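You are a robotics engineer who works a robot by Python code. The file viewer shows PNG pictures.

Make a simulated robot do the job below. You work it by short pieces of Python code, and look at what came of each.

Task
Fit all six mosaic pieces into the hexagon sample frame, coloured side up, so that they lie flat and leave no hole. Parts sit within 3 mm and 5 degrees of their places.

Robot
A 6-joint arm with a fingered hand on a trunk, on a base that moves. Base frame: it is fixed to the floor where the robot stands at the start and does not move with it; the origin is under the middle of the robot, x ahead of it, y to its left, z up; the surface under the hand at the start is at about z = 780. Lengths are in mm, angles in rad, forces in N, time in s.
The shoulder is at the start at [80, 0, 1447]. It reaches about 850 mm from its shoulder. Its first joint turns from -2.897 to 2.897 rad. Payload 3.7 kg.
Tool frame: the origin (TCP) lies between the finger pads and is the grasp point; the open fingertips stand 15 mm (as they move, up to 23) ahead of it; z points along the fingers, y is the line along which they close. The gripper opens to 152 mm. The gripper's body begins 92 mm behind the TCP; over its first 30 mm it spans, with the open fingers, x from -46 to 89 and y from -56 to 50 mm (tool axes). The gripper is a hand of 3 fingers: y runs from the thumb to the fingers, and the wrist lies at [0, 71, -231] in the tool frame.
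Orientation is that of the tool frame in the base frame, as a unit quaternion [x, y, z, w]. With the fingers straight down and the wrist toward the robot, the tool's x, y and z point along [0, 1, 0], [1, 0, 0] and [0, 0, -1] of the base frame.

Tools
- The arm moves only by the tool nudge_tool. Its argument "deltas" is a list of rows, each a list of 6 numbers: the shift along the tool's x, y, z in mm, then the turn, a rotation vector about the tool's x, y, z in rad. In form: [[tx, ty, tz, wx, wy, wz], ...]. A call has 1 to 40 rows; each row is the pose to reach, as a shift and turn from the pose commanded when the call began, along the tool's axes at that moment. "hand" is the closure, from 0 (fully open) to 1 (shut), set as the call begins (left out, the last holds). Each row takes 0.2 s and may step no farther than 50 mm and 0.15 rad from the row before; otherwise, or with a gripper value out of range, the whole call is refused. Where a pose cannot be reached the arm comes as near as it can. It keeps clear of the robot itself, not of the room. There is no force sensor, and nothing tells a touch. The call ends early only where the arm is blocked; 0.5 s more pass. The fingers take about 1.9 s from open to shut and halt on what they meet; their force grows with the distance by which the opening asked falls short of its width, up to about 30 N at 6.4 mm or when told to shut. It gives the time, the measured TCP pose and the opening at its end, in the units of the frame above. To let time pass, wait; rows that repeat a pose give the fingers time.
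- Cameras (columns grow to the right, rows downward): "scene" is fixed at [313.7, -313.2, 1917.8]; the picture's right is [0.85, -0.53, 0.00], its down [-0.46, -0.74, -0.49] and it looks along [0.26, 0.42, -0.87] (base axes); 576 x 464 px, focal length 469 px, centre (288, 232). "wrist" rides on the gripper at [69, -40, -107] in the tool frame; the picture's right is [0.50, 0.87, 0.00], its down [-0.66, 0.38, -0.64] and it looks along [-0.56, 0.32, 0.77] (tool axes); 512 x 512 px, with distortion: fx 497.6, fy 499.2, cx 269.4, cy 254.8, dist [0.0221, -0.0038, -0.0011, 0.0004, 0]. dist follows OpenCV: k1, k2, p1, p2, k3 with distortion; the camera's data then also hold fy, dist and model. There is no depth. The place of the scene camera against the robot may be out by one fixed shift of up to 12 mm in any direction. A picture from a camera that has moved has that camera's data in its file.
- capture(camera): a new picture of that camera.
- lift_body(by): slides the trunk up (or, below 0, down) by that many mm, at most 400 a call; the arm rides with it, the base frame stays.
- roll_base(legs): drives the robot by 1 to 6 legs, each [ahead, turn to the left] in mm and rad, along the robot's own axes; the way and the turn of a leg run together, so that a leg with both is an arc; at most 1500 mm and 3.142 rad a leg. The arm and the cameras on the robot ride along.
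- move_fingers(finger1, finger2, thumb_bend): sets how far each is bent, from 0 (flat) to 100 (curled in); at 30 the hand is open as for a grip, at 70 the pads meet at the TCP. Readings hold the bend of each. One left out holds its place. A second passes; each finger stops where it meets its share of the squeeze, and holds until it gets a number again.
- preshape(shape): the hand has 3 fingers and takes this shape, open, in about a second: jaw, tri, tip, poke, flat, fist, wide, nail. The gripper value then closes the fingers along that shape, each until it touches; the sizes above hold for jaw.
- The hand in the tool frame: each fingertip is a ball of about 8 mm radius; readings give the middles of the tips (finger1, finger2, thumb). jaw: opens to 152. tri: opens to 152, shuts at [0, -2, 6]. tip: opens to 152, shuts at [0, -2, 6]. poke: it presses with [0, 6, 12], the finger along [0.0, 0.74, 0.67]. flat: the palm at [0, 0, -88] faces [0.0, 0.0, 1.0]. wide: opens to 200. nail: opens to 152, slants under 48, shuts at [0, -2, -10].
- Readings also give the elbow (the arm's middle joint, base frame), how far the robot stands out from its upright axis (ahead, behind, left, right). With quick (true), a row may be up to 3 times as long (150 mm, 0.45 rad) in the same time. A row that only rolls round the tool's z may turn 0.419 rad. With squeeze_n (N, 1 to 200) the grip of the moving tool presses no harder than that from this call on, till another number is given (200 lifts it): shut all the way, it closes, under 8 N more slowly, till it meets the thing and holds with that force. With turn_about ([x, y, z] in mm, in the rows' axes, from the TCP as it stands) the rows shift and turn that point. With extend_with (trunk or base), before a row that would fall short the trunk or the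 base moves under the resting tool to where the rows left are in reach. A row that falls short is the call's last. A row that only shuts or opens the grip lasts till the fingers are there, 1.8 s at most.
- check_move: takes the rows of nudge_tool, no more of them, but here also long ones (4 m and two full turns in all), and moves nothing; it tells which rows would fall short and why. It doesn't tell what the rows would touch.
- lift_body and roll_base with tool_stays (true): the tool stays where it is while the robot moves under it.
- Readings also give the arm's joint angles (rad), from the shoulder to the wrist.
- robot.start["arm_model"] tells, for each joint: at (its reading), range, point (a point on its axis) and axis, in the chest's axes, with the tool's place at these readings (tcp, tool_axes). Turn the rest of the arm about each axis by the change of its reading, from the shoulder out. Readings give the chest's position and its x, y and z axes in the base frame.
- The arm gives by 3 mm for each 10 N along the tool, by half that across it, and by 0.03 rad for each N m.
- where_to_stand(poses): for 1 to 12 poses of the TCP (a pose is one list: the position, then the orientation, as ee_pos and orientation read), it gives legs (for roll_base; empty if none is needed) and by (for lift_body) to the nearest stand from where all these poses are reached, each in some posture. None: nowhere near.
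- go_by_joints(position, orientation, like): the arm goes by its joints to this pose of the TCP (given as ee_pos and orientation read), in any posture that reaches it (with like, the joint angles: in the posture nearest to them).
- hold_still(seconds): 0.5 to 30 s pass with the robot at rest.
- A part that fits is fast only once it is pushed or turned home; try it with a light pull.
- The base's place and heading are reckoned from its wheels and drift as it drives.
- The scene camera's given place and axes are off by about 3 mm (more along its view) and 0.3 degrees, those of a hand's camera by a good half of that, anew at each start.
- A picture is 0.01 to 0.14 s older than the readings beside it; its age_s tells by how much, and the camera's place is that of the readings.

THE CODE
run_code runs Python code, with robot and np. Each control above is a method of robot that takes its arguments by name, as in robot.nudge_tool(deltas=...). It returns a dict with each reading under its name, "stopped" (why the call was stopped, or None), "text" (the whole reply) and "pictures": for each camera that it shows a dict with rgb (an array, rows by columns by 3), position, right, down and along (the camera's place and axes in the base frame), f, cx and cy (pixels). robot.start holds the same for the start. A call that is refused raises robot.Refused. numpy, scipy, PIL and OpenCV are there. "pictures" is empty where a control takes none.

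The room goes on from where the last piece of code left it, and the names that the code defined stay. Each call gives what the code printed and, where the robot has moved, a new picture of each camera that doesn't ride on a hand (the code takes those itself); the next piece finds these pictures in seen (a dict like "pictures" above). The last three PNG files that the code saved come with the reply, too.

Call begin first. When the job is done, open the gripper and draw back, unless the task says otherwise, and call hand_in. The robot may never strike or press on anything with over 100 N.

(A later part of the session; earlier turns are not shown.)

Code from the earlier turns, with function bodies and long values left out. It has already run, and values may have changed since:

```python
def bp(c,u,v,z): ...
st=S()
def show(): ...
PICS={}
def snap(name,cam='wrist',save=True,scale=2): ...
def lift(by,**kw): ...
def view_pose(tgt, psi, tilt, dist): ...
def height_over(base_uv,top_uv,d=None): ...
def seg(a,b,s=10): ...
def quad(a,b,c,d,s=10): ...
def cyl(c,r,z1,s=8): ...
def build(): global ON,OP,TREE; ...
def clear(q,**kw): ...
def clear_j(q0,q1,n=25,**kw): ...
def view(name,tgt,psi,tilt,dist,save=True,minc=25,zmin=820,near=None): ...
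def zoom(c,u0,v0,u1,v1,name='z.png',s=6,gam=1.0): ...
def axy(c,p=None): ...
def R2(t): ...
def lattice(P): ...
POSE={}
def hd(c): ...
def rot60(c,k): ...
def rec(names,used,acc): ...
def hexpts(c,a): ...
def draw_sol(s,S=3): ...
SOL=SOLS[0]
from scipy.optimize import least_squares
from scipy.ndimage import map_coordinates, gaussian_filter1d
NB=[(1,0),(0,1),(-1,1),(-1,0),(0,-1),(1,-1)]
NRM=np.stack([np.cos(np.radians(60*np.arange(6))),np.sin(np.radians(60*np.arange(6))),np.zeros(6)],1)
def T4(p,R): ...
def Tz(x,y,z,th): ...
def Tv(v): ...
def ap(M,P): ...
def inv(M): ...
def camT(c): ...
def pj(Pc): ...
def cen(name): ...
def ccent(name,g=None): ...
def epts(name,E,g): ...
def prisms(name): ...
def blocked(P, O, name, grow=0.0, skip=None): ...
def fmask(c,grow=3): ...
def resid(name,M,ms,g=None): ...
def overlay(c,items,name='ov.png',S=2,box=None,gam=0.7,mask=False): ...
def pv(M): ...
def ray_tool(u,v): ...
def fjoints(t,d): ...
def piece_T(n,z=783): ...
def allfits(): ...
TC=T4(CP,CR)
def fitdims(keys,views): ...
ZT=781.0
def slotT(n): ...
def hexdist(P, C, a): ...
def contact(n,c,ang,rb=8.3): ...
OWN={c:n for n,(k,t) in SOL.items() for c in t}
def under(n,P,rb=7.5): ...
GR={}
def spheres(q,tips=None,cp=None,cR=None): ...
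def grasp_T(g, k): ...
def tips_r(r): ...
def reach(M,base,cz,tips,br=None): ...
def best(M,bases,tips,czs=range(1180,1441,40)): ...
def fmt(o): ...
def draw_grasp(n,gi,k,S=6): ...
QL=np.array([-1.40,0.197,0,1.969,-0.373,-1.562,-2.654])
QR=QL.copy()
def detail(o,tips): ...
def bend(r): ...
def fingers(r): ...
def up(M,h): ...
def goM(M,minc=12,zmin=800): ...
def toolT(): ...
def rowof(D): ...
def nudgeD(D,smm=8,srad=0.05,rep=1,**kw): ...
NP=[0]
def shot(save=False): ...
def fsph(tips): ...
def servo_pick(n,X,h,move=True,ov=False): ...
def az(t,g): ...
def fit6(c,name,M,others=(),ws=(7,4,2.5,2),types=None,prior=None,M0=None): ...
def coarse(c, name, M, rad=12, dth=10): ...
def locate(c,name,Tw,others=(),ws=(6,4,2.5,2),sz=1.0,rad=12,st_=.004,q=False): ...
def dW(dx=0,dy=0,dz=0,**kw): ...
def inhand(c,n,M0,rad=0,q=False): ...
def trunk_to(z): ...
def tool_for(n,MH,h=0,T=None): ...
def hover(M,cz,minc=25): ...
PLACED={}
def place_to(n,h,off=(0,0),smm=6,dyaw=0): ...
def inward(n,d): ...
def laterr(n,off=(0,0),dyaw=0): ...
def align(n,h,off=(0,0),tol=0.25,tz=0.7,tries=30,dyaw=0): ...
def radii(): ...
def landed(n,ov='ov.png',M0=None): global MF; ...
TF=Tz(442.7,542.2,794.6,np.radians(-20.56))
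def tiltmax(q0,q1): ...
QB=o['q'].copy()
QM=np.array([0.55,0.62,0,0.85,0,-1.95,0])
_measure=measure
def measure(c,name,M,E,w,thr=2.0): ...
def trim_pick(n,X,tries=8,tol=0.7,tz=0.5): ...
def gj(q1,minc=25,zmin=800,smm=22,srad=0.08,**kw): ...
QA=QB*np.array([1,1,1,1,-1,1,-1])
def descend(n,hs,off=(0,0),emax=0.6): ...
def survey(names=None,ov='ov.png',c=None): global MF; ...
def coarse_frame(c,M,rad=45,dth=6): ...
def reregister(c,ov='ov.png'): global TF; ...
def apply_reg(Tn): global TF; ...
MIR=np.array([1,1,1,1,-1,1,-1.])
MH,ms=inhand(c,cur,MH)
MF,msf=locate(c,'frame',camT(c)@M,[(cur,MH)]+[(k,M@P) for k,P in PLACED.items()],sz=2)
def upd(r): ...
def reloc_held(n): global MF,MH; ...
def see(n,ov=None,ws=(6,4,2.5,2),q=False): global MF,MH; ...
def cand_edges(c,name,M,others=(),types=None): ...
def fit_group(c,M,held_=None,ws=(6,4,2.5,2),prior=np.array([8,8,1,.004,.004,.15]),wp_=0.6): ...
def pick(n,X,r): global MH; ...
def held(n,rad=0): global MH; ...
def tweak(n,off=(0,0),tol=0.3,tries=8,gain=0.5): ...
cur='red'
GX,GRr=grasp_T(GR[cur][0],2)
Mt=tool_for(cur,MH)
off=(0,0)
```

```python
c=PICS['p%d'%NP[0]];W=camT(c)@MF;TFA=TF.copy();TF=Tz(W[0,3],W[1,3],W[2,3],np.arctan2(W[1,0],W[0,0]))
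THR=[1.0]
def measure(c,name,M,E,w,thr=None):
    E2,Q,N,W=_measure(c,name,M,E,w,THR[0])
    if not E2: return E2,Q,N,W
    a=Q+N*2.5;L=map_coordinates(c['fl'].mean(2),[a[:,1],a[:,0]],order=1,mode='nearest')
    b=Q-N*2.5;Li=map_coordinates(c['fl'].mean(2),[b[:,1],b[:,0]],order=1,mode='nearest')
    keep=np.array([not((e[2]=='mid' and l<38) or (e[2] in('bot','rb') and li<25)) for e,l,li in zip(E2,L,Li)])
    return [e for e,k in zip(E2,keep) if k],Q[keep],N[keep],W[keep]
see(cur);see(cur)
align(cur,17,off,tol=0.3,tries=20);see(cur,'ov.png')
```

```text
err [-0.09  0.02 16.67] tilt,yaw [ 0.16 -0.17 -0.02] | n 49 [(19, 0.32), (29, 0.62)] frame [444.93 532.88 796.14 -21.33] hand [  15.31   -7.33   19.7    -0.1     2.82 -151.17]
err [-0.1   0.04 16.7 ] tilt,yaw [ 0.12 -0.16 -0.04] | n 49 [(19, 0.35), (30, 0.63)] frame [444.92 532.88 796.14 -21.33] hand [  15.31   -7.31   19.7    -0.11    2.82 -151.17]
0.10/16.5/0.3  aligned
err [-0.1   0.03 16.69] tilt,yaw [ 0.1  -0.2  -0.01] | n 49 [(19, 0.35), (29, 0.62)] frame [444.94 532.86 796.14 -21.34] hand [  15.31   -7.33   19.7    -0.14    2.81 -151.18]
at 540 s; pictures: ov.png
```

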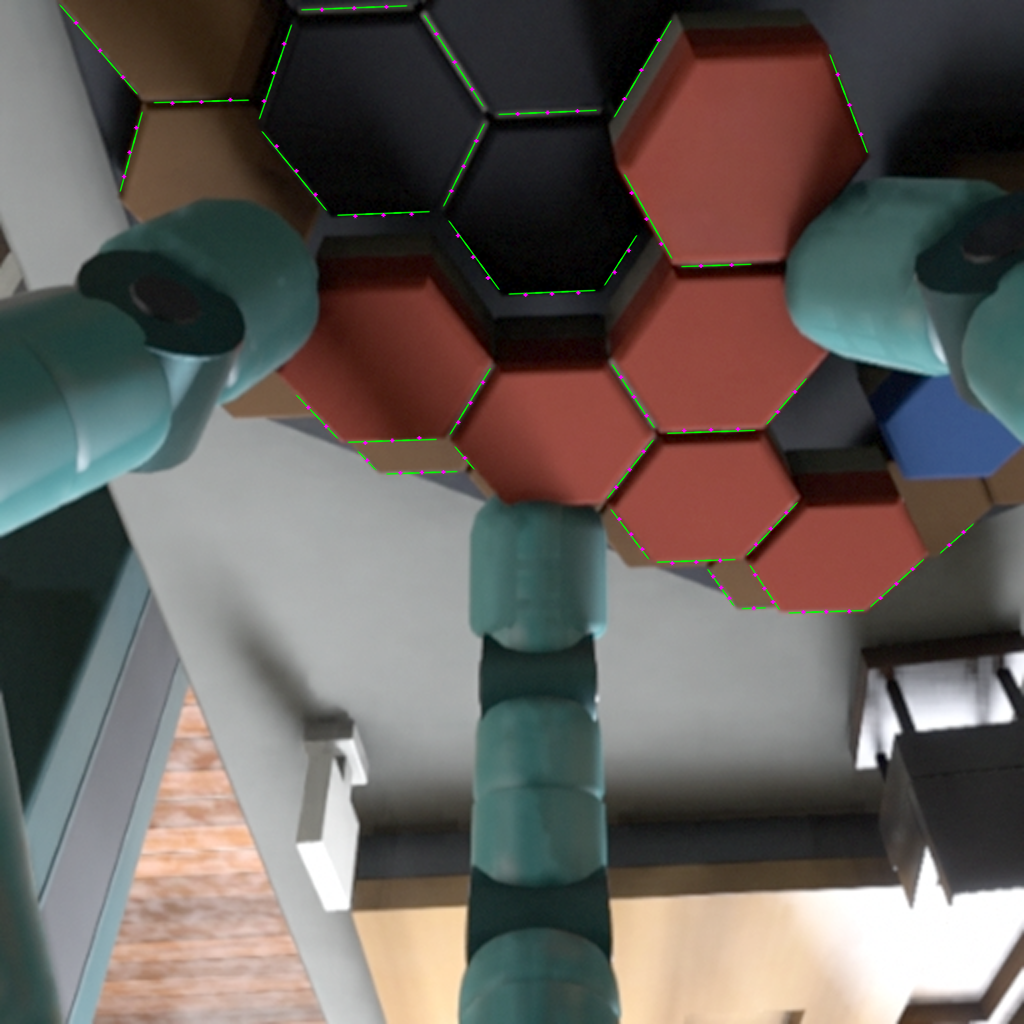

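```python
ok=descend(cur,[12,7.8],off,emax=0.7)
see(cur,'ov.png');print(ok,laterr(cur,off))
```

```text
err [-0.18  0.06 12.45] tilt,yaw [ 0.22 -0.27  0.01] | n 46 [(28, 0.25), (30, 0.87)] frame [445.38 534.02 796.04 -21.36] hand [  15.3    -7.35   19.72   -0.08    2.82 -151.14]
err [ 0.84 -0.04  8.14] tilt,yaw [ 0.47 -0.07 -0.06] | n 46 [(32, 0.35), (1, 0.07), (24, 0.64)] frame [444.73 534.25 795.39 -21.3 ] hand [  15.3    -7.32   19.69    0.      2.88 -151.12]
err [ 0.86 -0.04  8.14] tilt,yaw [ 0.43 -0.09 -0.07] | n 46 [(32, 0.36), (1, 0.11), (26, 0.76)] frame [444.71 534.23 795.34 -21.29] hand [  15.3    -7.34   19.72   -0.04    2.84 -151.11]
True (np.float64(0.9001871716953554), np.float64(7.890109299865218), np.float64(8.288237882082333))
at 541 s; pictures: scene, ov.png
```

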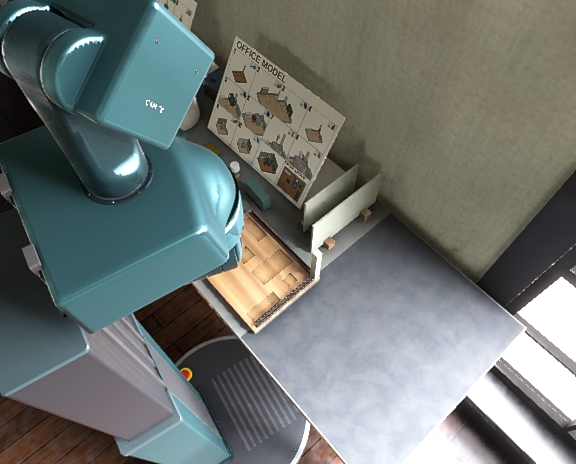

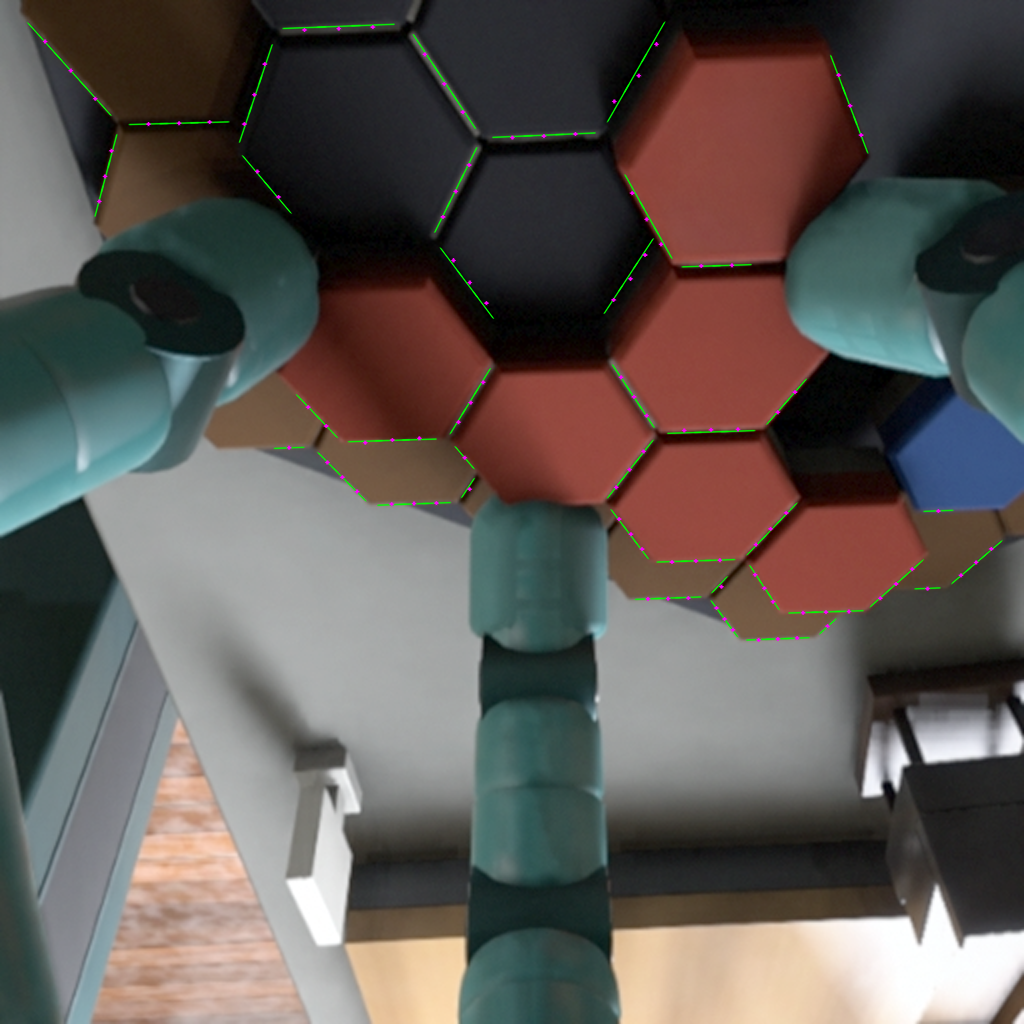

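```python
off=(0,0.05)
if align(cur,7.3,off,tol=0.25,tries=25):
    ok=descend(cur,[4.2],off)
see(cur,'ov.png');print(laterr(cur),'tips in frame',ap(inv(MF)@inv(TC),st.tips).round(1))
```

```text
0.87/7.8/0.4  0.24/7.1/0.5  aligned
err [0.01 0.24 4.3 ] tilt,yaw [ 0.32  0.24 -0.25] | n 46 [(38, 0.52), (2, 0.38), (32, 0.72)] frame [445.2  534.1  794.58 -21.13] hand [  15.34   -7.3    19.62   -0.08    2.94 -151.08]
err [0.01 0.28 4.35] tilt,yaw [ 0.36  0.27 -0.24] | n 46 [(38, 0.58), (2, 0.42), (32, 0.7)] frame [445.19 534.06 794.52 -21.12] hand [  15.33   -7.32   19.63   -0.05    2.95 -151.09]
(np.float64(0.4364827688570115), np.float64(4.224992729619633), np.float64(4.623191461332976)) tips in frame [[  6.5 -27.   17.6]
 [ -6.8 -84.7  14.8]
 [-57.3 -65.2  15.7]]
at 542 s; pictures: scene, ov.png
```

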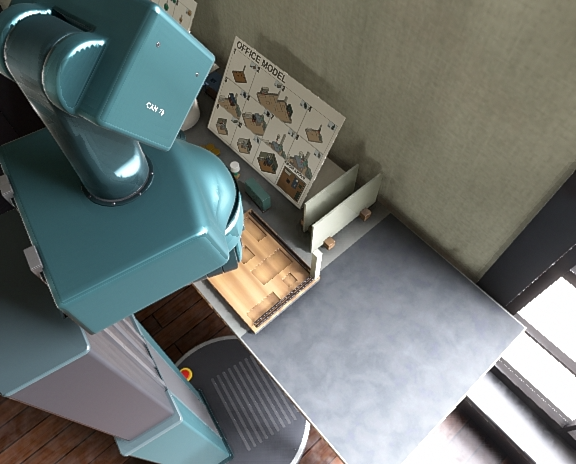

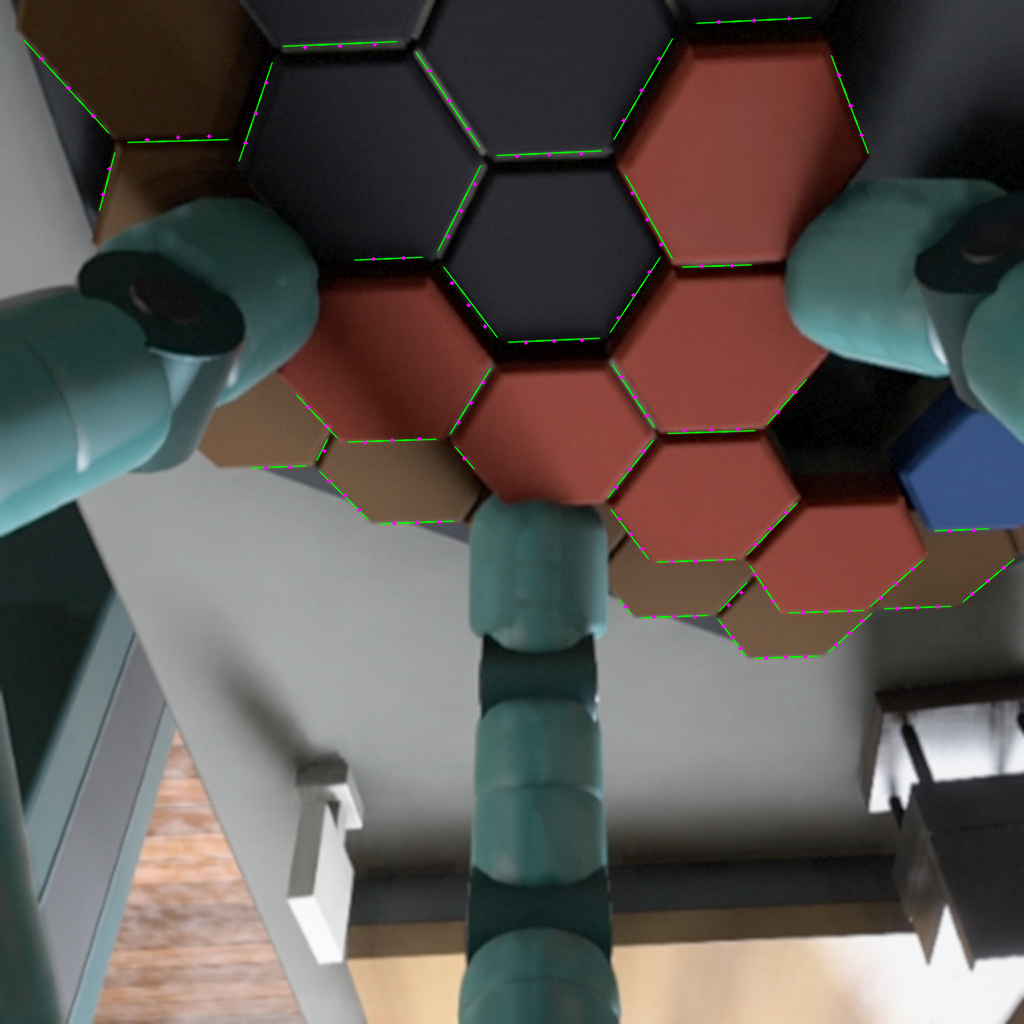

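```python
fingers(radii()+6);upd(robot.hold_still(seconds=0.5));print(radii())
PLACED[cur]=slotT(cur)
lift(40);fingers([75,75,75]);lift(30)
view('s7',TF[:3,3]+[0,0,8],-35,10,290,save=False,near=st.q)
THR[0]=1.5
res=survey(c=PICS['s7'])
```

```text
radii [53.  27.8 48.7] asked [50.8 26.8 47.4] z [5.8 5.7 6. ]
[53.013 27.78  47.8  ]
radii [73.1 65.4 71.4] asked [75 75 75] z [5.3 7.6 6.2]
no ik s7
Traceback (most recent call last):
  File "code104", line 7, in <module>
    res=survey(c=PICS['s7'])
                 ~~~~^^^^^^
KeyError: 's7'
at 547 s; pictures: scene
```

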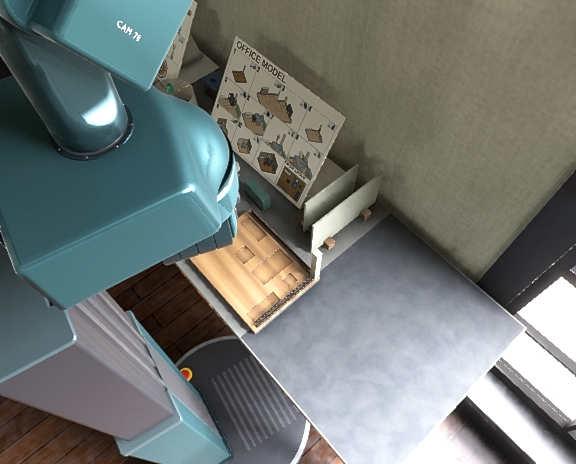

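```python
def view2(name,tgt,psi,tilt,dist,minc=25):
    p,R=view_pose(tgt,psi,tilt,dist);M=T4(p,R);o=best(M,[st.base],st.tips,range(1200,1461,20))
    if o is None: print('no ik');return None
    print(name,fmt(o),p.round(),detail(o,st.tips))
    if clear(o['q'],cp=np.r_[st.cp[:2],o['cz']])[0]<minc: print('too close');return None
    trunk_to(min(1470,max(st.cp[2],o['cz']+40)));gj(o['q'],minc,825);trunk_to(o['cz']);upd(robot.hold_still(seconds=0.5))
    return snap(name,save=False)
c=view2('s7',TF[:3,3]+[0,0,8],-35,10,280);res7=survey(c=c,ov='ov.png')
c=view2('s8',TF[:3,3]+[0,0,8],-85,10,280);res8=survey(c=c,ov='ov2.png')
```

```text
s7 rp -116 m 0.52 el 0.97 cl 165 cz 1260 base [279.6, -3.7, -0.01] [452. 612. 927.] upper:chair 197 fore:chair 208 wrist:gchair 186 palm:gchair 165 cam:shade 173 finger:shade 101 tip:shade 85
clear 80.5 tip white zmin 870.5
frame world [444.33 533.46 795.76   0.32  -0.4  -21.2 ] n 179 rms 0.51
cyan   free [0.   0.75 0.36] [0.18 0.23 0.52] rms 0.29 | flat [0.08 0.61] yaw 0.4 n 54 rms 0.30
blue   free [-1.55  2.88  3.34] [-0.13 -0.11  0.25] rms 0.24 | flat [-0.02  0.67] yaw 0.24 n 56 rms 0.46
green  free [0.43 1.06 1.38] [ 0.43 -1.46 -0.04] rms 0.30 | flat [0.15 0.49] yaw -0.21 n 60 rms 0.41
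black  free [0.62 1.8  3.12] [-3.41  3.62  0.69] rms 0.76 | flat [0.07 0.02] yaw -1.59 n 51 rms 0.87
red    free [-0.44  1.29  1.19] [-0.4  -0.   -0.41] rms 0.45 | flat [-0.26  0.17] yaw -0.34 n 46 rms 0.50
s8 rp -160 m 0.38 el 0.65 cl 176 cz 1460 base [279.6, -3.7, -0.01] [510. 579. 927.] upper:post 309 fore:chair 264 wrist:gchair 198 palm:gchair 179 cam:shade 176 finger:shade 100 tip:gchair 82
clear 90.0 tip shade zmin 907.6
frame world [442.28 534.   795.18   0.08  -0.57 -21.16] n 176 rms 0.44
cyan   free [ 0.25 -0.23 -0.93] [ 2.36 -0.42  0.62] rms 0.24 | flat [0.35 0.45] yaw 0.43 n 54 rms 0.38
blue   free [0.05 2.08 2.46] [ 0.38  0.67 -0.  ] rms 0.32 | flat [-0.11  0.69] yaw 0.12 n 57 rms 0.50
green  free [1.1  0.75 1.47] [-0.18 -0.56 -0.21] rms 0.30 | flat [0.22 0.43] yaw -0.36 n 64 rms 0.42
black  free [3.31 3.27 5.8 ] [-3.26  1.28 -0.87] rms 0.56 | flat [-0.24  0.49] yaw -0.51 n 57 rms 0.56
red    free [0.06 1.44 1.64] [-0.33 -1.17  0.59] rms 0.26 | flat [-0.54  0.1 ] yaw -0.18 n 52 rms 0.37
at 561 s; pictures: scene, ov.png, ov2.png
```

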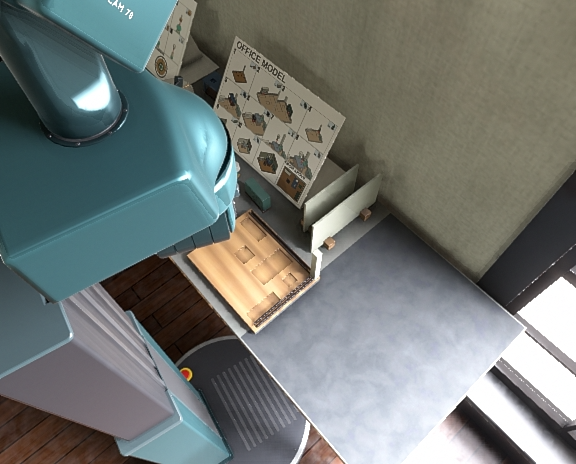

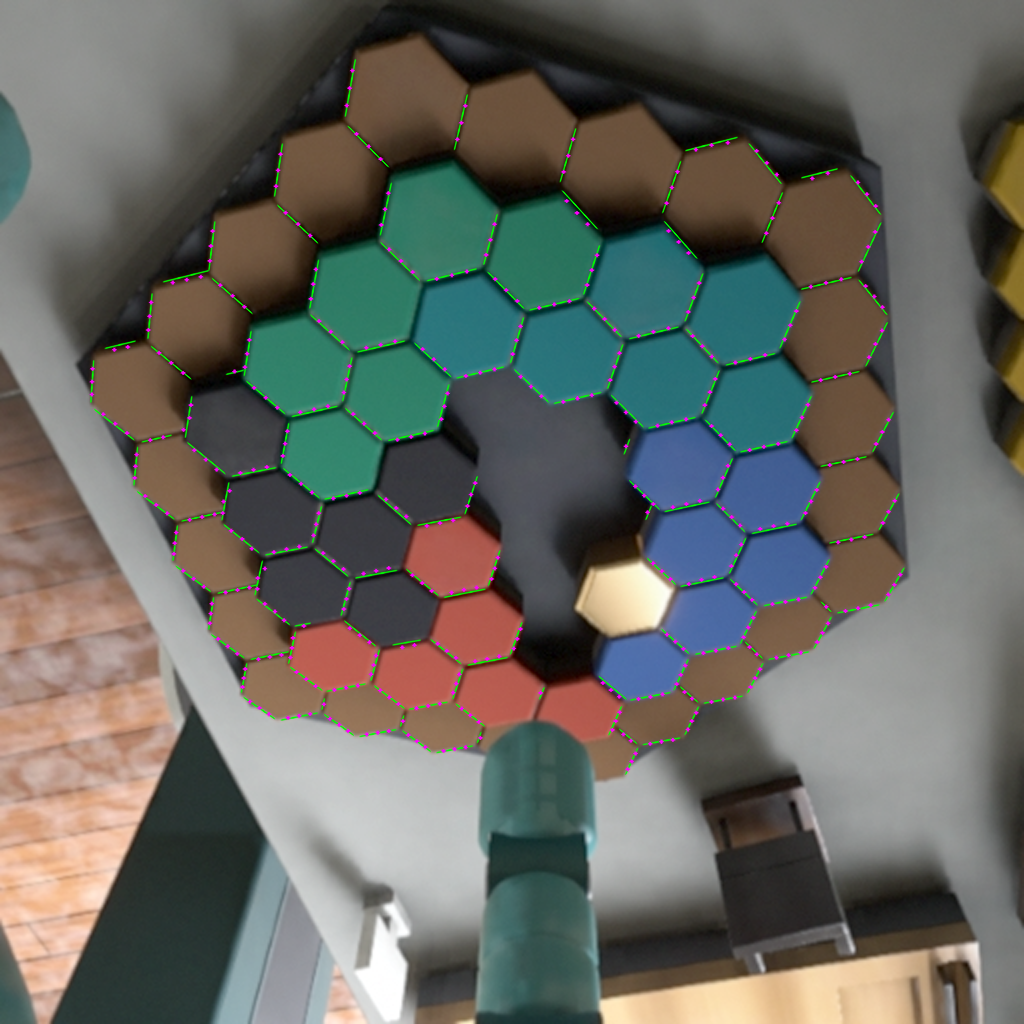

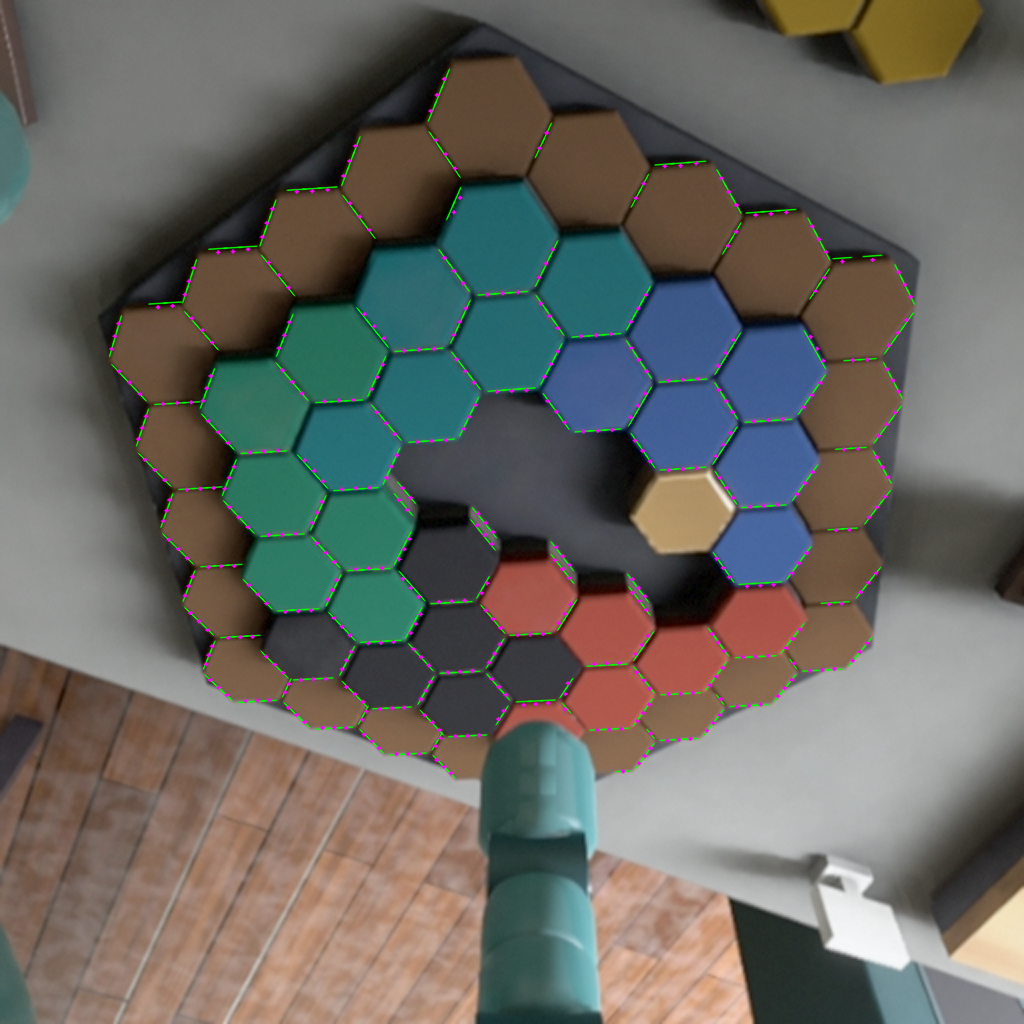

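```python
def multifit(n,views,dof6=False,types=('gs','to','ti','mid')):
    P=PLACED[n].copy()
    for w in (3,2,1.5):
        MS=[]
        for v in views:
            c=PICS[v];MFv=c['MF'];oth=[(k,MFv@Q) for k,Q in PLACED.items() if k!=n and k in c['has']]+[('frame',MFv)]
            MS.append((MFv,measure(c,n,MFv@P,cand_edges(c,n,MFv@P,oth,types),w)))
        ex=(lambda x:Tv(x)) if dof6 else (lambda x:Tz(x[0],x[1],0,x[2]))
        s=least_squares(lambda x:np.concatenate([resid(n,M@P@ex(x),m) for M,m in MS]),np.zeros(6 if dof6 else 3),loss='cauchy',f_scale=0.3,x_scale=[1,1,1,.01,.01,.01] if dof6 else [1,1,.01]);P=P@ex(s.x)
    return P,sum(len(m[0]) for _,m in MS),np.sqrt(np.mean(s.fun**2))
def prep(v,has):
    c=PICS[v];M0=coarse_frame(c,inv(camT(c))@TF,12,2)
    c['has']=has;c['MF'],_=locate(c,'frame',camT(c)@M0,[(k,M0@PLACED[k]) for k in has],q=True)
prep('s6',['cyan','blue','green','black']);prep('s7',list(PLACED));prep('s8',list(PLACED))
for n in PLACED:
    vs=['s7','s8']+(['s6'] if n not in('red',) else [])
    P6,_,r6=multifit(n,vs,True);P,N,r=multifit(n,vs);PLACED[n]=P
    print(n,'flat',(P[:2,3]-slotT(n)[:2,3]).round(2),pv(inv(slotT(n))@P)[5],N,'%.2f'%r,'| free',(P6[:3,3]-slotT(n)[:3,3]).round(2),pv(inv(slotT(n))@P6)[3:],'%.2f'%r6)
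def gaps(x):
    Y=Tz(x[0],x[1],0,0)@slotT('yellow')@Tz(0,0,0,x[2]);CY=ap(Y,ccent('yellow'))[:,:2];out=[]
    for i,cc in enumerate(SOL['yellow'][1]):
        for j in range(6):
            nb=(cc[0]+NB[j][0],cc[1]+NB[j][1]);o=OWN[nb]
            if o=='yellow': continue
            pc=axy(nb) if o=='gold' else ap(PLACED[o],ccent(o))[SOL[o][1].index(nb),:2]
            out.append(((pc-CY[i])@NRM[j,:2]-25.0,o))
    return out
from scipy.optimize import minimize
s=minimize(lambda x:-min(g for g,_ in gaps(x*[1,1,.01])),[0,0.2,0],method='Nelder-Mead');YO=s.x*[1,1,.01];print(YO,-s.fun,[(round(g,2),o) for g,o in gaps(YO)])
c=PICS['s6'];M,ms=locate(c,'yellow',piece_T('yellow',ZT),rad=10);print(POSE['yellow'])
for base in (st.base,(310,0,0),(300,60,0.7),(280,100,1.0)):
  for gi in (3,5,7,2,1):
    for k in range(3):
        X,r=grasp_T(GR['yellow'][gi],k);a=best(piece_T('yellow',ZT)@X,[base],tips_r(r+4),range(1140,1461,40))
        if a and a['m']>0.2 and a['q'][3]>0.4:
            b=best(TF@slotT('yellow')@X,[base],tips_r(r),range(1180,1461,40))
            print(np.round(base,1),gi,k,r.round(),'PICK',fmt(a)[:42],' | PLACE',fmt(b)[:42],detail(a,tips_r(r+4)))
```

```text
cyan flat [0.2  0.47] 0.33 166 0.49 | free [ 0.31  0.4  -0.44] [0.22 0.45 0.56] 0.38
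blue flat [-0.1   0.75] 0.21 167 0.49 | free [-0.06  0.72  0.01] [-1.16 -0.35  0.19] 0.38
green flat [0.19 0.47] -0.36 171 0.42 | free [0.28 0.38 0.13] [-0.43 -0.49 -0.21] 0.36
black flat [-0.19  0.64] -0.03 161 0.54 | free [-0.49  0.24 -0.72] [ 0.88 -0.65 -0.22] 0.58
red flat [-0.39  0.11] -0.18 95 0.45 | free [-0.24  0.59  0.62] [ 0.22  0.21 -0.34] 0.41
[ 0.001  0.263 -0.   ] 0.7722933390847366 [(np.float64(1.05), 'blue'), (np.float64(0.77), 'gold'), (np.float64(1.36), 'red'), (np.float64(1.39), 'red'), (np.float64(1.03), 'red'), (np.float64(1.0), 'gold'), (np.float64(1.28), 'red'), (np.float64(1.32), 'red'), (np.float64(1.18), 'black'), (np.float64(1.24), 'red'), (np.float64(1.21), 'cyan'), (np.float64(0.84), 'cyan'), (np.float64(0.91), 'green'), (np.float64(0.77), 'black'), (np.float64(0.89), 'blue'), (np.float64(1.27), 'blue'), (np.float64(1.23), 'gold'), (np.float64(0.81), 'blue'), (np.float64(1.35), 'cyan'), (np.float64(0.97), 'cyan')]
yellow world [597.16 575.87 781.55   0.02  -0.02 -17.82] n 18 rms 0.26
[597.327 578.324  -0.315]
[279.6  -3.7  -0. ] 3 1 [47. 21. 47.] PICK rp -146 m 0.58 el 0.66 cl  40 cz 1180 base  | PLACE rp -162 m 0.38 el 0.80 cl 114 cz 1380 base upper:chair 136 fore:sign 128 wrist:sign 88 palm:sign 76 cam:sign 40 finger:sign 26 tip:sign 21
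[279.6  -3.7  -0. ] 5 1 [21. 47. 47.] PICK rp -144 m 0.56 el 0.60 cl  20 cz 1180 base  | PLACE rp -159 m 0.44 el 0.84 cl 108 cz 1380 base upper:chair 144 fore:sign 108 wrist:sign 68 palm:sign 56 cam:sign 20 finger:sign 19 tip:sign 21
[279.6  -3.7  -0. ] 7 1 [34. 34. 60.] PICK rp -145 m 0.52 el 0.55 cl  34 cz 1220 base  | PLACE rp -160 m 0.39 el 0.89 cl 111 cz 1380 base upper:chair 169 fore:sign 121 wrist:sign 81 palm:sign 69 cam:sign 34 finger:sign 27 tip:sign 24
[279.6  -3.7  -0. ] 1 0 [47. 21. 47.] PICK rp  154 m 0.33 el 1.05 cl  39 cz 1140 base  | PLACE rp  138 m 0.59 el 1.36 cl  88 cz 1260 base upper:chair 80 fore:chair 83 wrist:minilamp 74 palm:minilamp 59 cam:sign 39 finger:minilamp 9 tip:sign 21
[310   0   0] 3 1 [47. 21. 47.] PICK rp -149 m 0.44 el 0.96 cl  40 cz 1140 base  | PLACE rp -165 m 0.40 el 0.55 cl 115 cz 1420 base upper:chair 79 fore:chair 88 wrist:sign 88 palm:sign 76 cam:sign 40 finger:sign 26 tip:sign 21
[310   0   0] 5 1 [21. 47. 47.] PICK rp -146 m 0.54 el 0.84 cl  21 cz 1180 base  | PLACE rp -162 m 0.46 el 0.63 cl 108 cz 1420 base upper:chair 114 fore:sign 108 wrist:sign 68 palm:sign 56 cam:sign 21 finger:sign 19 tip:sign 21
[310   0   0] 7 1 [34. 34. 60.] PICK rp -148 m 0.45 el 1.01 cl  34 cz 1140 base  | PLACE rp -164 m 0.39 el 0.69 cl 111 cz 1420 base upper:chair 75 fore:chair 83 wrist:sign 81 palm:sign 69 cam:sign 34 finger:sign 27 tip:sign 24
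[310   0   0] 1 0 [47. 21. 47.] PICK rp  151 m 0.36 el 1.15 cl  39 cz 1140 base  | PLACE rp  135 m 0.55 el 1.39 cl  88 cz 1260 base upper:chair 65 fore:chair 70 wrist:minilamp 74 palm:minilamp 59 cam:sign 39 finger:minilamp 9 tip:sign 21
[300.   60.    0.7] 3 0 [21. 47. 47.] PICK rp   97 m 0.47 el 0.76 cl  44 cz 1300 base  | PLACE rp   80 m 0.42 el 0.79 cl  86 cz 1420 base upper:chair 172 fore:shade 140 wrist:sign 88 palm:sign 76 cam:minilamp 44 finger:sign 26 tip:sign 21
[300.   60.    0.7] 3 1 [47. 21. 47.] PICK rp -142 m 0.75 el 1.00 cl  40 cz 1340 base  | PLACE rp -159 m 0.49 el 1.10 cl 115 cz 1460 base upper:chair 167 fore:sign 128 wrist:sign 88 palm:sign 76 cam:sign 40 finger:sign 26 tip:sign 21
[300.   60.    0.7] 5 0 [47. 47. 21.] PICK rp  100 m 0.50 el 0.76 cl  39 cz 1300 base  | PLACE rp   83 m 0.43 el 0.86 cl  72 cz 1420 base upper:chair 171 fore:shade 141 wrist:sign 68 palm:sign 56 cam:minilamp 39 finger:sign 19 tip:sign 21
[300.   60.    0.7] 5 1 [21. 47. 47.] PICK rp -139 m 0.65 el 0.69 cl  20 cz 1380 base  | PLACE rp -156 m 0.58 el 1.11 cl 108 cz 1460 base upper:chair 220 fore:sign 108 wrist:sign 68 palm:sign 56 cam:sign 20 finger:sign 19 tip:sign 21
[300.   60.    0.7] 7 0 [34. 60. 34.] PICK rp   99 m 0.33 el 1.01 cl  38 cz 1260 base  | PLACE rp   81 m 0.40 el 0.89 cl  76 cz 1420 base upper:chair 121 fore:chair 131 wrist:sign 81 palm:sign 69 cam:minilamp 38 finger:sign 27 tip:sign 24
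[300.   60.    0.7] 7 1 [34. 34. 60.] PICK rp -140 m 0.77 el 1.03 cl  34 cz 1340 base  | PLACE rp -158 m 0.53 el 1.14 cl 111 cz 1460 base upper:chair 165 fore:sign 121 wrist:sign 81 palm:sign 69 cam:sign 34 finger:sign 27 tip:sign 24
[300.   60.    0.7] 2 2 [23. 39. 39.] PICK rp   67 m 0.20 el 0.50 cl  60 cz 1260 base  | PLACE rp   50 m 0.09 el 0.79 cl 110 cz 1380 base upper:chair 185 fore:shade 122 wrist:sign 88 palm:sign 76 cam:minilamp 60 finger:sign 46 tip:sign 42
[300.   60.    0.7] 1 0 [47. 21. 47.] PICK rp  159 m 0.36 el 1.21 cl  39 cz 1340 base  | PLACE rp  141 m 0.54 el 1.79 cl  88 cz 1300 base upper:chair 160 fore:chair 140 wrist:minilamp 74 palm:minilamp 59 cam:sign 39 finger:minilamp 9 tip:sign 21
[300.   60.    0.7] 1 1 [47. 47. 21.] PICK rp  -80 m 0.28 el 0.76 cl  58 cz 1300 base  | PLACE rp  -98 m 0.51 el 1.12 cl 102 cz 1420 base upper:chair 168 fore:sign 75 wrist:minilamp 74 palm:minilamp 59 cam:shade 58 finger:minilamp 9 tip:sign 21
[280. 100.   1.] 3 0 [21. 47. 47.] PICK rp  104 m 0.42 el 1.10 cl  44 cz 1300 base  | PLACE rp   87 m 0.52 el 0.91 cl  86 cz 1460 base upper:chair 141 fore:shade 140 wrist:sign 88 palm:sign 76 cam:minilamp 44 finger:sign 26 tip:sign 21
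[280. 100.   1.] 3 1 [47. 21. 47.] PICK rp -135 m 0.63 el 0.67 cl  40 cz 1420 base  | PLACE rp -152 m 0.57 el 1.48 cl 114 cz 1420 base upper:chair 243 fore:sign 128 wrist:sign 88 palm:sign 76 cam:sign 40 finger:sign 26 tip:sign 21
[280. 100.   1.] 5 0 [47. 47. 21.] PICK rp  107 m 0.35 el 1.21 cl  39 cz 1260 base  | PLACE rp   91 m 0.55 el 0.95 cl  72 cz 1460 base upper:chair 103 fore:chair 115 wrist:sign 68 palm:sign 56 cam:minilamp 39 finger:sign 19 tip:sign 21
[280. 100.   1.] 5 1 [21. 47. 47.] PICK rp -132 m 0.86 el 0.89 cl  21 cz 1380 base  | PLACE rp -148 m 0.51 el 1.77 cl 108 cz 1340 base upper:chair 198 fore:sign 108 wrist:sign 68 palm:sign 56 cam:sign 21 finger:sign 19 tip:sign 21
[280. 100.   1.] 7 0 [34. 60. 34.] PICK rp  106 m 0.67 el 0.70 cl  38 cz 1380 base  | PLACE rp   89 m 0.52 el 0.98 cl  76 cz 1460 base upper:chair 223 fore:shade 145 wrist:sign 81 palm:sign 69 cam:minilamp 38 finger:sign 27 tip:sign 24
[280. 100.   1.] 7 1 [34. 34. 60.] PICK rp -133 m 0.93 el 0.98 cl  34 cz 1380 base  | PLACE rp -150 m 0.54 el 1.66 cl 111 cz 1380 base upper:chair 192 fore:sign 121 wrist:sign 81 palm:sign 69 cam:sign 34 finger:sign 27 tip:sign 24
[280. 100.   1.] 2 0 [39. 23. 39.] PICK rp -165 m 0.33 el 0.86 cl  30 cz 1420 base  | PLACE - upper:chair 229 fore:minilamp 139 wrist:sign 88 palm:sign 76 cam:sign 30 finger:sign 46 tip:sign 42
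[280. 100.   1.] 2 2 [23. 39. 39.] PICK rp   74 m 0.21 el 0.79 cl  60 cz 1300 base  | PLACE rp   57 m 0.37 el 0.62 cl 110 cz 1460 base upper:chair 173 fore:shade 122 wrist:sign 88 palm:sign 76 cam:minilamp 60 finger:sign 46 tip:sign 42
[280. 100.   1.] 1 0 [47. 21. 47.] PICK rp  166 m 0.41 el 0.68 cl  39 cz 1460 base  | PLACE rp  149 m 0.51 el 1.85 cl  88 cz 1340 base upper:chair 270 fore:minilamp 145 wrist:minilamp 74 palm:minilamp 59 cam:sign 39 finger:minilamp 9 tip:sign 21
[280. 100.   1.] 1 1 [47. 47. 21.] PICK rp  -73 m 0.28 el 0.72 cl  58 cz 1340 base  | PLACE rp  -90 m 0.50 el 1.08 cl 102 cz 1460 base upper:chair 192 fore:sign 75 wrist:minilamp 74 palm:minilamp 59 cam:shade 58 finger:minilamp 9 tip:sign 21
at 561 s; pictures: none, as the robot has not moved
```

```python
cur='yellow';GX,GRr=grasp_T(GR[cur][3],1)
fingers(GRr+4);upd(robot.hold_still(seconds=1))
Mg=piece_T(cur,ZT)@GX
o=reach(up(Mg,30),st.base,1215,st.tips);print(fmt(o),o['q'],detail(o,st.tips))
for cz in (1400,1300,1260,1215,1185): print(cz,detail(dict(o,cz=cz),st.tips))
gj(o['q'],40);trunk_to(1250);show()
c=shot();M,ms=locate(c,cur,piece_T(cur,ZT),rad=15);overlay(c,[(cur,M,ms)]);print(POSE[cur])
```

```text
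radii [53.4 38.5 55.2] asked [50.6 24.6 50.6] z [6.1 7.7 7.8]
rp -146 m 0.59 el 0.64 cl  55 cz 1215 base [279.6, -3.7, -0.01] [-1.144  1.029  0.     0.641  0.444 -1.121  2.414] upper:chair 169 fore:sign 143 wrist:sign 102 palm:sign 91 cam:sign 55 finger:sign 39 tip:sign 33
1400 upper:post 315 fore:backwall 204 wrist:sign 190 palm:sign 179 cam:sign 143 finger:sign 127 tip:sign 121
1300 upper:post 242 fore:sign 183 wrist:sign 143 palm:sign 131 cam:sign 95 finger:sign 80 tip:sign 73
1260 upper:chair 212 fore:sign 164 wrist:sign 124 palm:sign 112 cam:sign 76 finger:sign 61 tip:sign 54
1215 upper:chair 169 fore:sign 143 wrist:sign 102 palm:sign 91 cam:sign 55 finger:sign 39 tip:sign 33
1185 upper:chair 141 fore:sign 128 wrist:sign 88 palm:sign 76 cam:sign 40 finger:sign 25 tip:sign 19
clear 95.8 tip gchair zmin 907.9
t 568.8 p [592.  581.6 864.4] psi -78.2 z [-0.     0.002 -1.   ] q [-1.141  1.023  0.     0.651  0.445 -1.124  2.414] chest [ 280.1   -5.6 1250.4] base [279.6   -3.7   -0.01] w 75.6 bend [47.0, 61.0, 47.0]
yellow world [595.23 574.79 781.51   0.01  -0.13 -18.22] n 54 rms 0.17
[597.327 578.324  -0.315]
at 569 s; pictures: scene, ov.png
```

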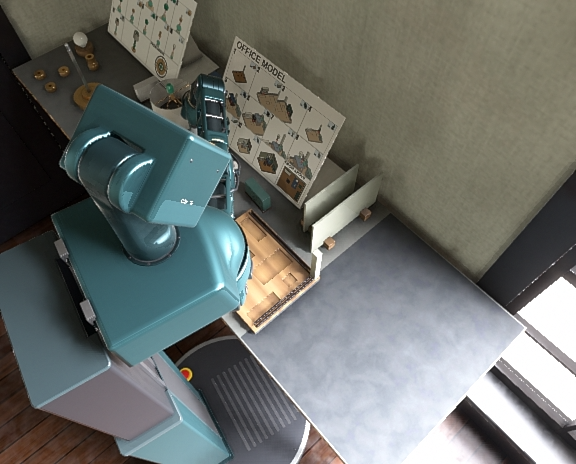

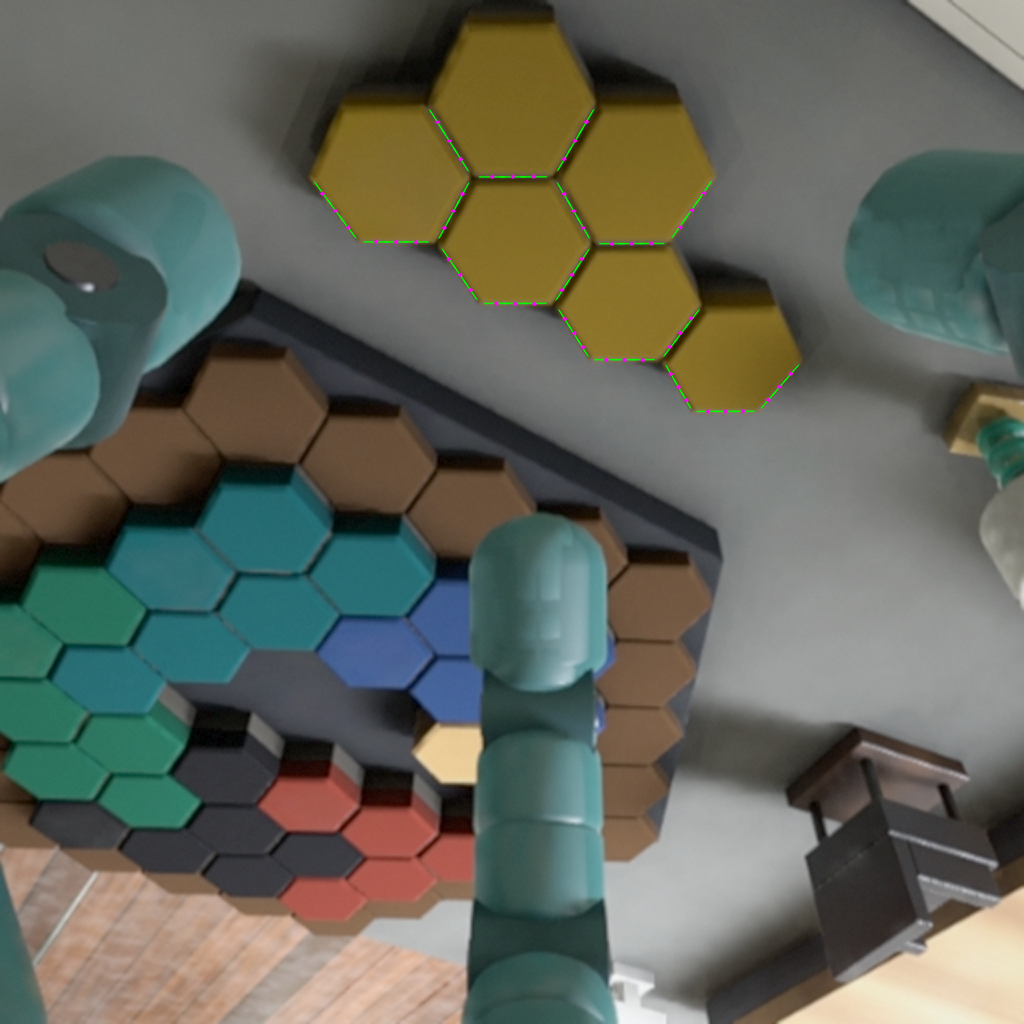

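```python
W=camT(c)@M;POSE[cur]=np.array([W[0,3],W[1,3],np.arctan2(W[1,0],W[0,0])])
tp=ap(W@GX,st.tips)
def dline(p,a,b): d=(b-a)/np.linalg.norm(b-a);return abs((p-a)@np.array([-d[1],d[0],0]))
d1=dline(tp[1],bp(c,252/2,283/2,781),bp(c,718/2,528/2,781));d2=dline(tp[0],bp(c,908/2,2/2,783),bp(c,1022/2,92/2,783));print('to plate',d1,'to sign',d2)
assert d1>14 and d2>14
trunk_to(1212)
pick(cur,up(GX,0.3),GRr)
```

```text
to plate 20.813262548894222 to sign 22.345729171924525
yellow world [595.7  575.09 781.14   0.05  -0.22 -18.14] n 54 rms 0.15
  tool off target (piece frame): [ 5.55  1.3  27.04] rot deg [-0.3  -0.   -0.06]
yellow world [595.31 576.23 781.73   0.03  -0.28 -18.06] n 54 rms 0.16
  tool off target (piece frame): [ 0.24  0.73 15.51] rot deg [ 0.27  0.32 -0.1 ]
[ 0.2 -0.8  0.8] [-0.9 -0.3  0. ] [ 0.1 -0.3 -0.1] ok
radii [47.  21.6 45. ] asked [46.1 20.1 46.1] z [5.8 5.7 6.4]
radii [44.  19.5 43.1] asked [38.6 12.6 42.6] z [6.  8.9 5.9]
tool in piece [-10.42   6.11  18.76   0.22  -0.48  29.01] n 45 rms 0.17 radii [44.3 19.5 43.1] [6.2 8.9 5.9]
[-10.83   3.75  18.8    0.     0.    30.  ]
tool in piece [-10.92   6.58  18.99  -0.22  -2.64  28.55] n 50 rms 0.21 radii [45.8 20.2 41.3] [ 6.3 10.1  5.9]
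tool in piece [-10.93   6.6   19.    -0.19  -2.63  28.54] n 53 rms 0.20 radii [45.8 20.2 41.3] [ 6.3 10.1  5.9]
tips in piece [[ 34.8   4.7  12.6]
 [-21.2 -11.3   9.7]
 [-30.6  42.6  11.5]]
tool in piece [-10.92   6.6   19.01  -0.2   -2.63  28.54] n 55 rms 0.21 radii [45.8 20.2 41.3] [ 6.3 10.1  5.9]
at 578 s; pictures: scene, ov.png
```

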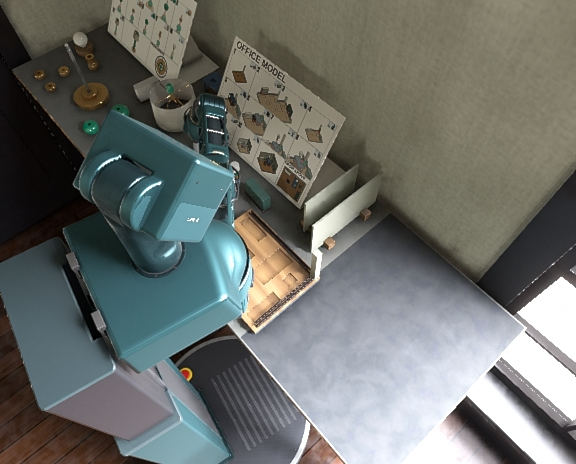

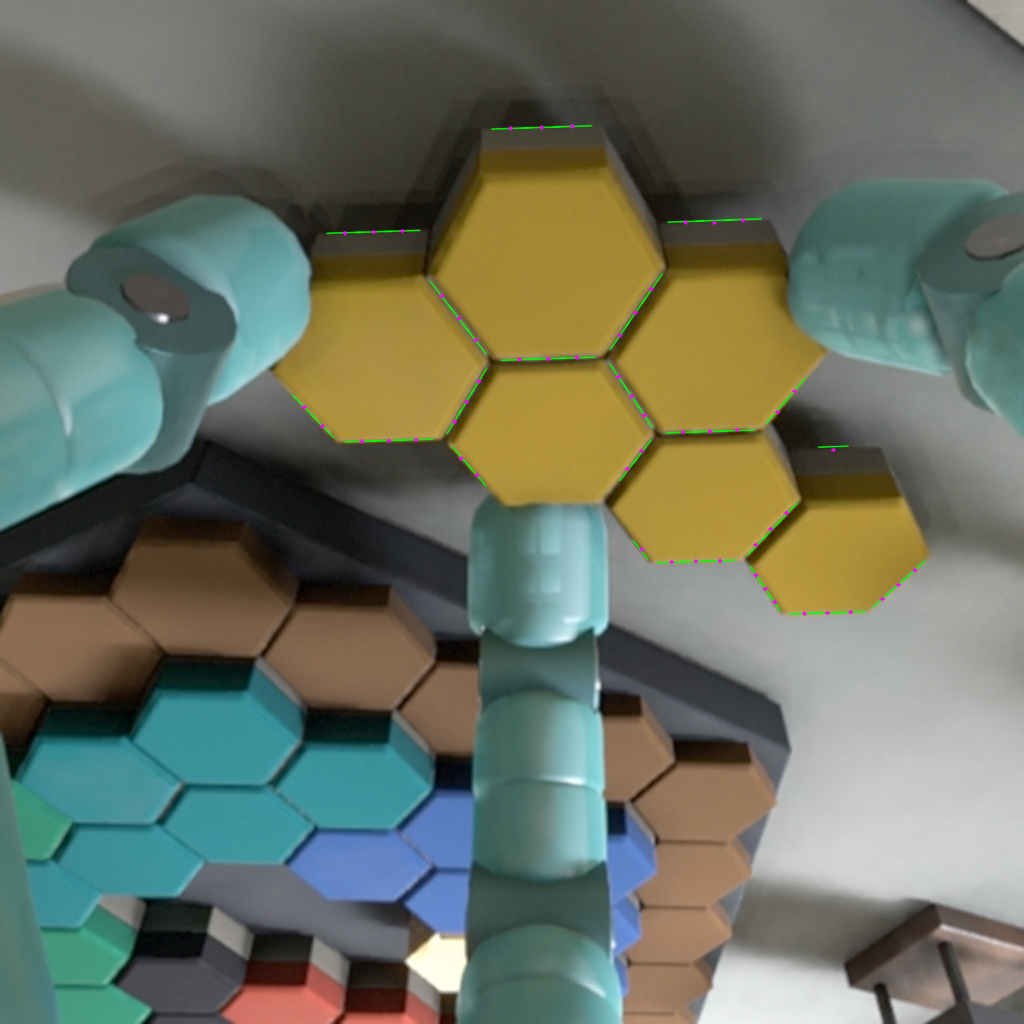

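```python
trunk_to(1400);held(cur)
Mt=tool_for(cur,MH);o=reach(up(Mt,45),st.base,1400,st.tips);print(fmt(o),detail(o,st.tips))
gj(o['q'],30,835)
TF=Tz(443.3,533.9,795.4,np.radians(-21.18))
c,E=see(cur,'ov0.png',ws=(9,6,4,2.5,2));W=camT(c)@MF;TF=Tz(W[0,3],W[1,3],(W[2,3]+795.4)/2,np.arctan2(W[1,0],W[0,0]))
print('tips in piece',ap(inv(MH)@inv(TC),st.tips).round(1))
```

```text
tool in piece [-10.78   6.77  19.34  -0.31  -2.25  28.42] n 53 rms 0.32 radii [45.8 20.2 41.3] [ 6.3 10.1  5.9]
rp -163 m 0.29 el 0.87 cl 139 cz 1400 base [279.6, -3.7, -0.01] upper:post 252 fore:chair 211 wrist:gchair 162 palm:gchair 148 cam:gchair 139 finger:gchair 98 tip:gchair 106
clear 97.8 tip gchair zmin 842.6
err [ 5.23 -2.66 47.76] tilt,yaw [0.19 0.35 0.29] | n 50 [(27, 0.29), (18, 0.51), (31, 0.44), (14, 0.53), (26, 0.2), (1, 0.07)] frame [443.4  534.56 795.12 -21.2 ] hand [-10.91   6.83  19.31  -0.23  -2.56  28.36]
tips in piece [[ 34.8   4.8  12.9]
 [-21.2 -11.   10. ]
 [-30.5  42.9  11.9]]
at 583 s; pictures: scene, ov0.png
```

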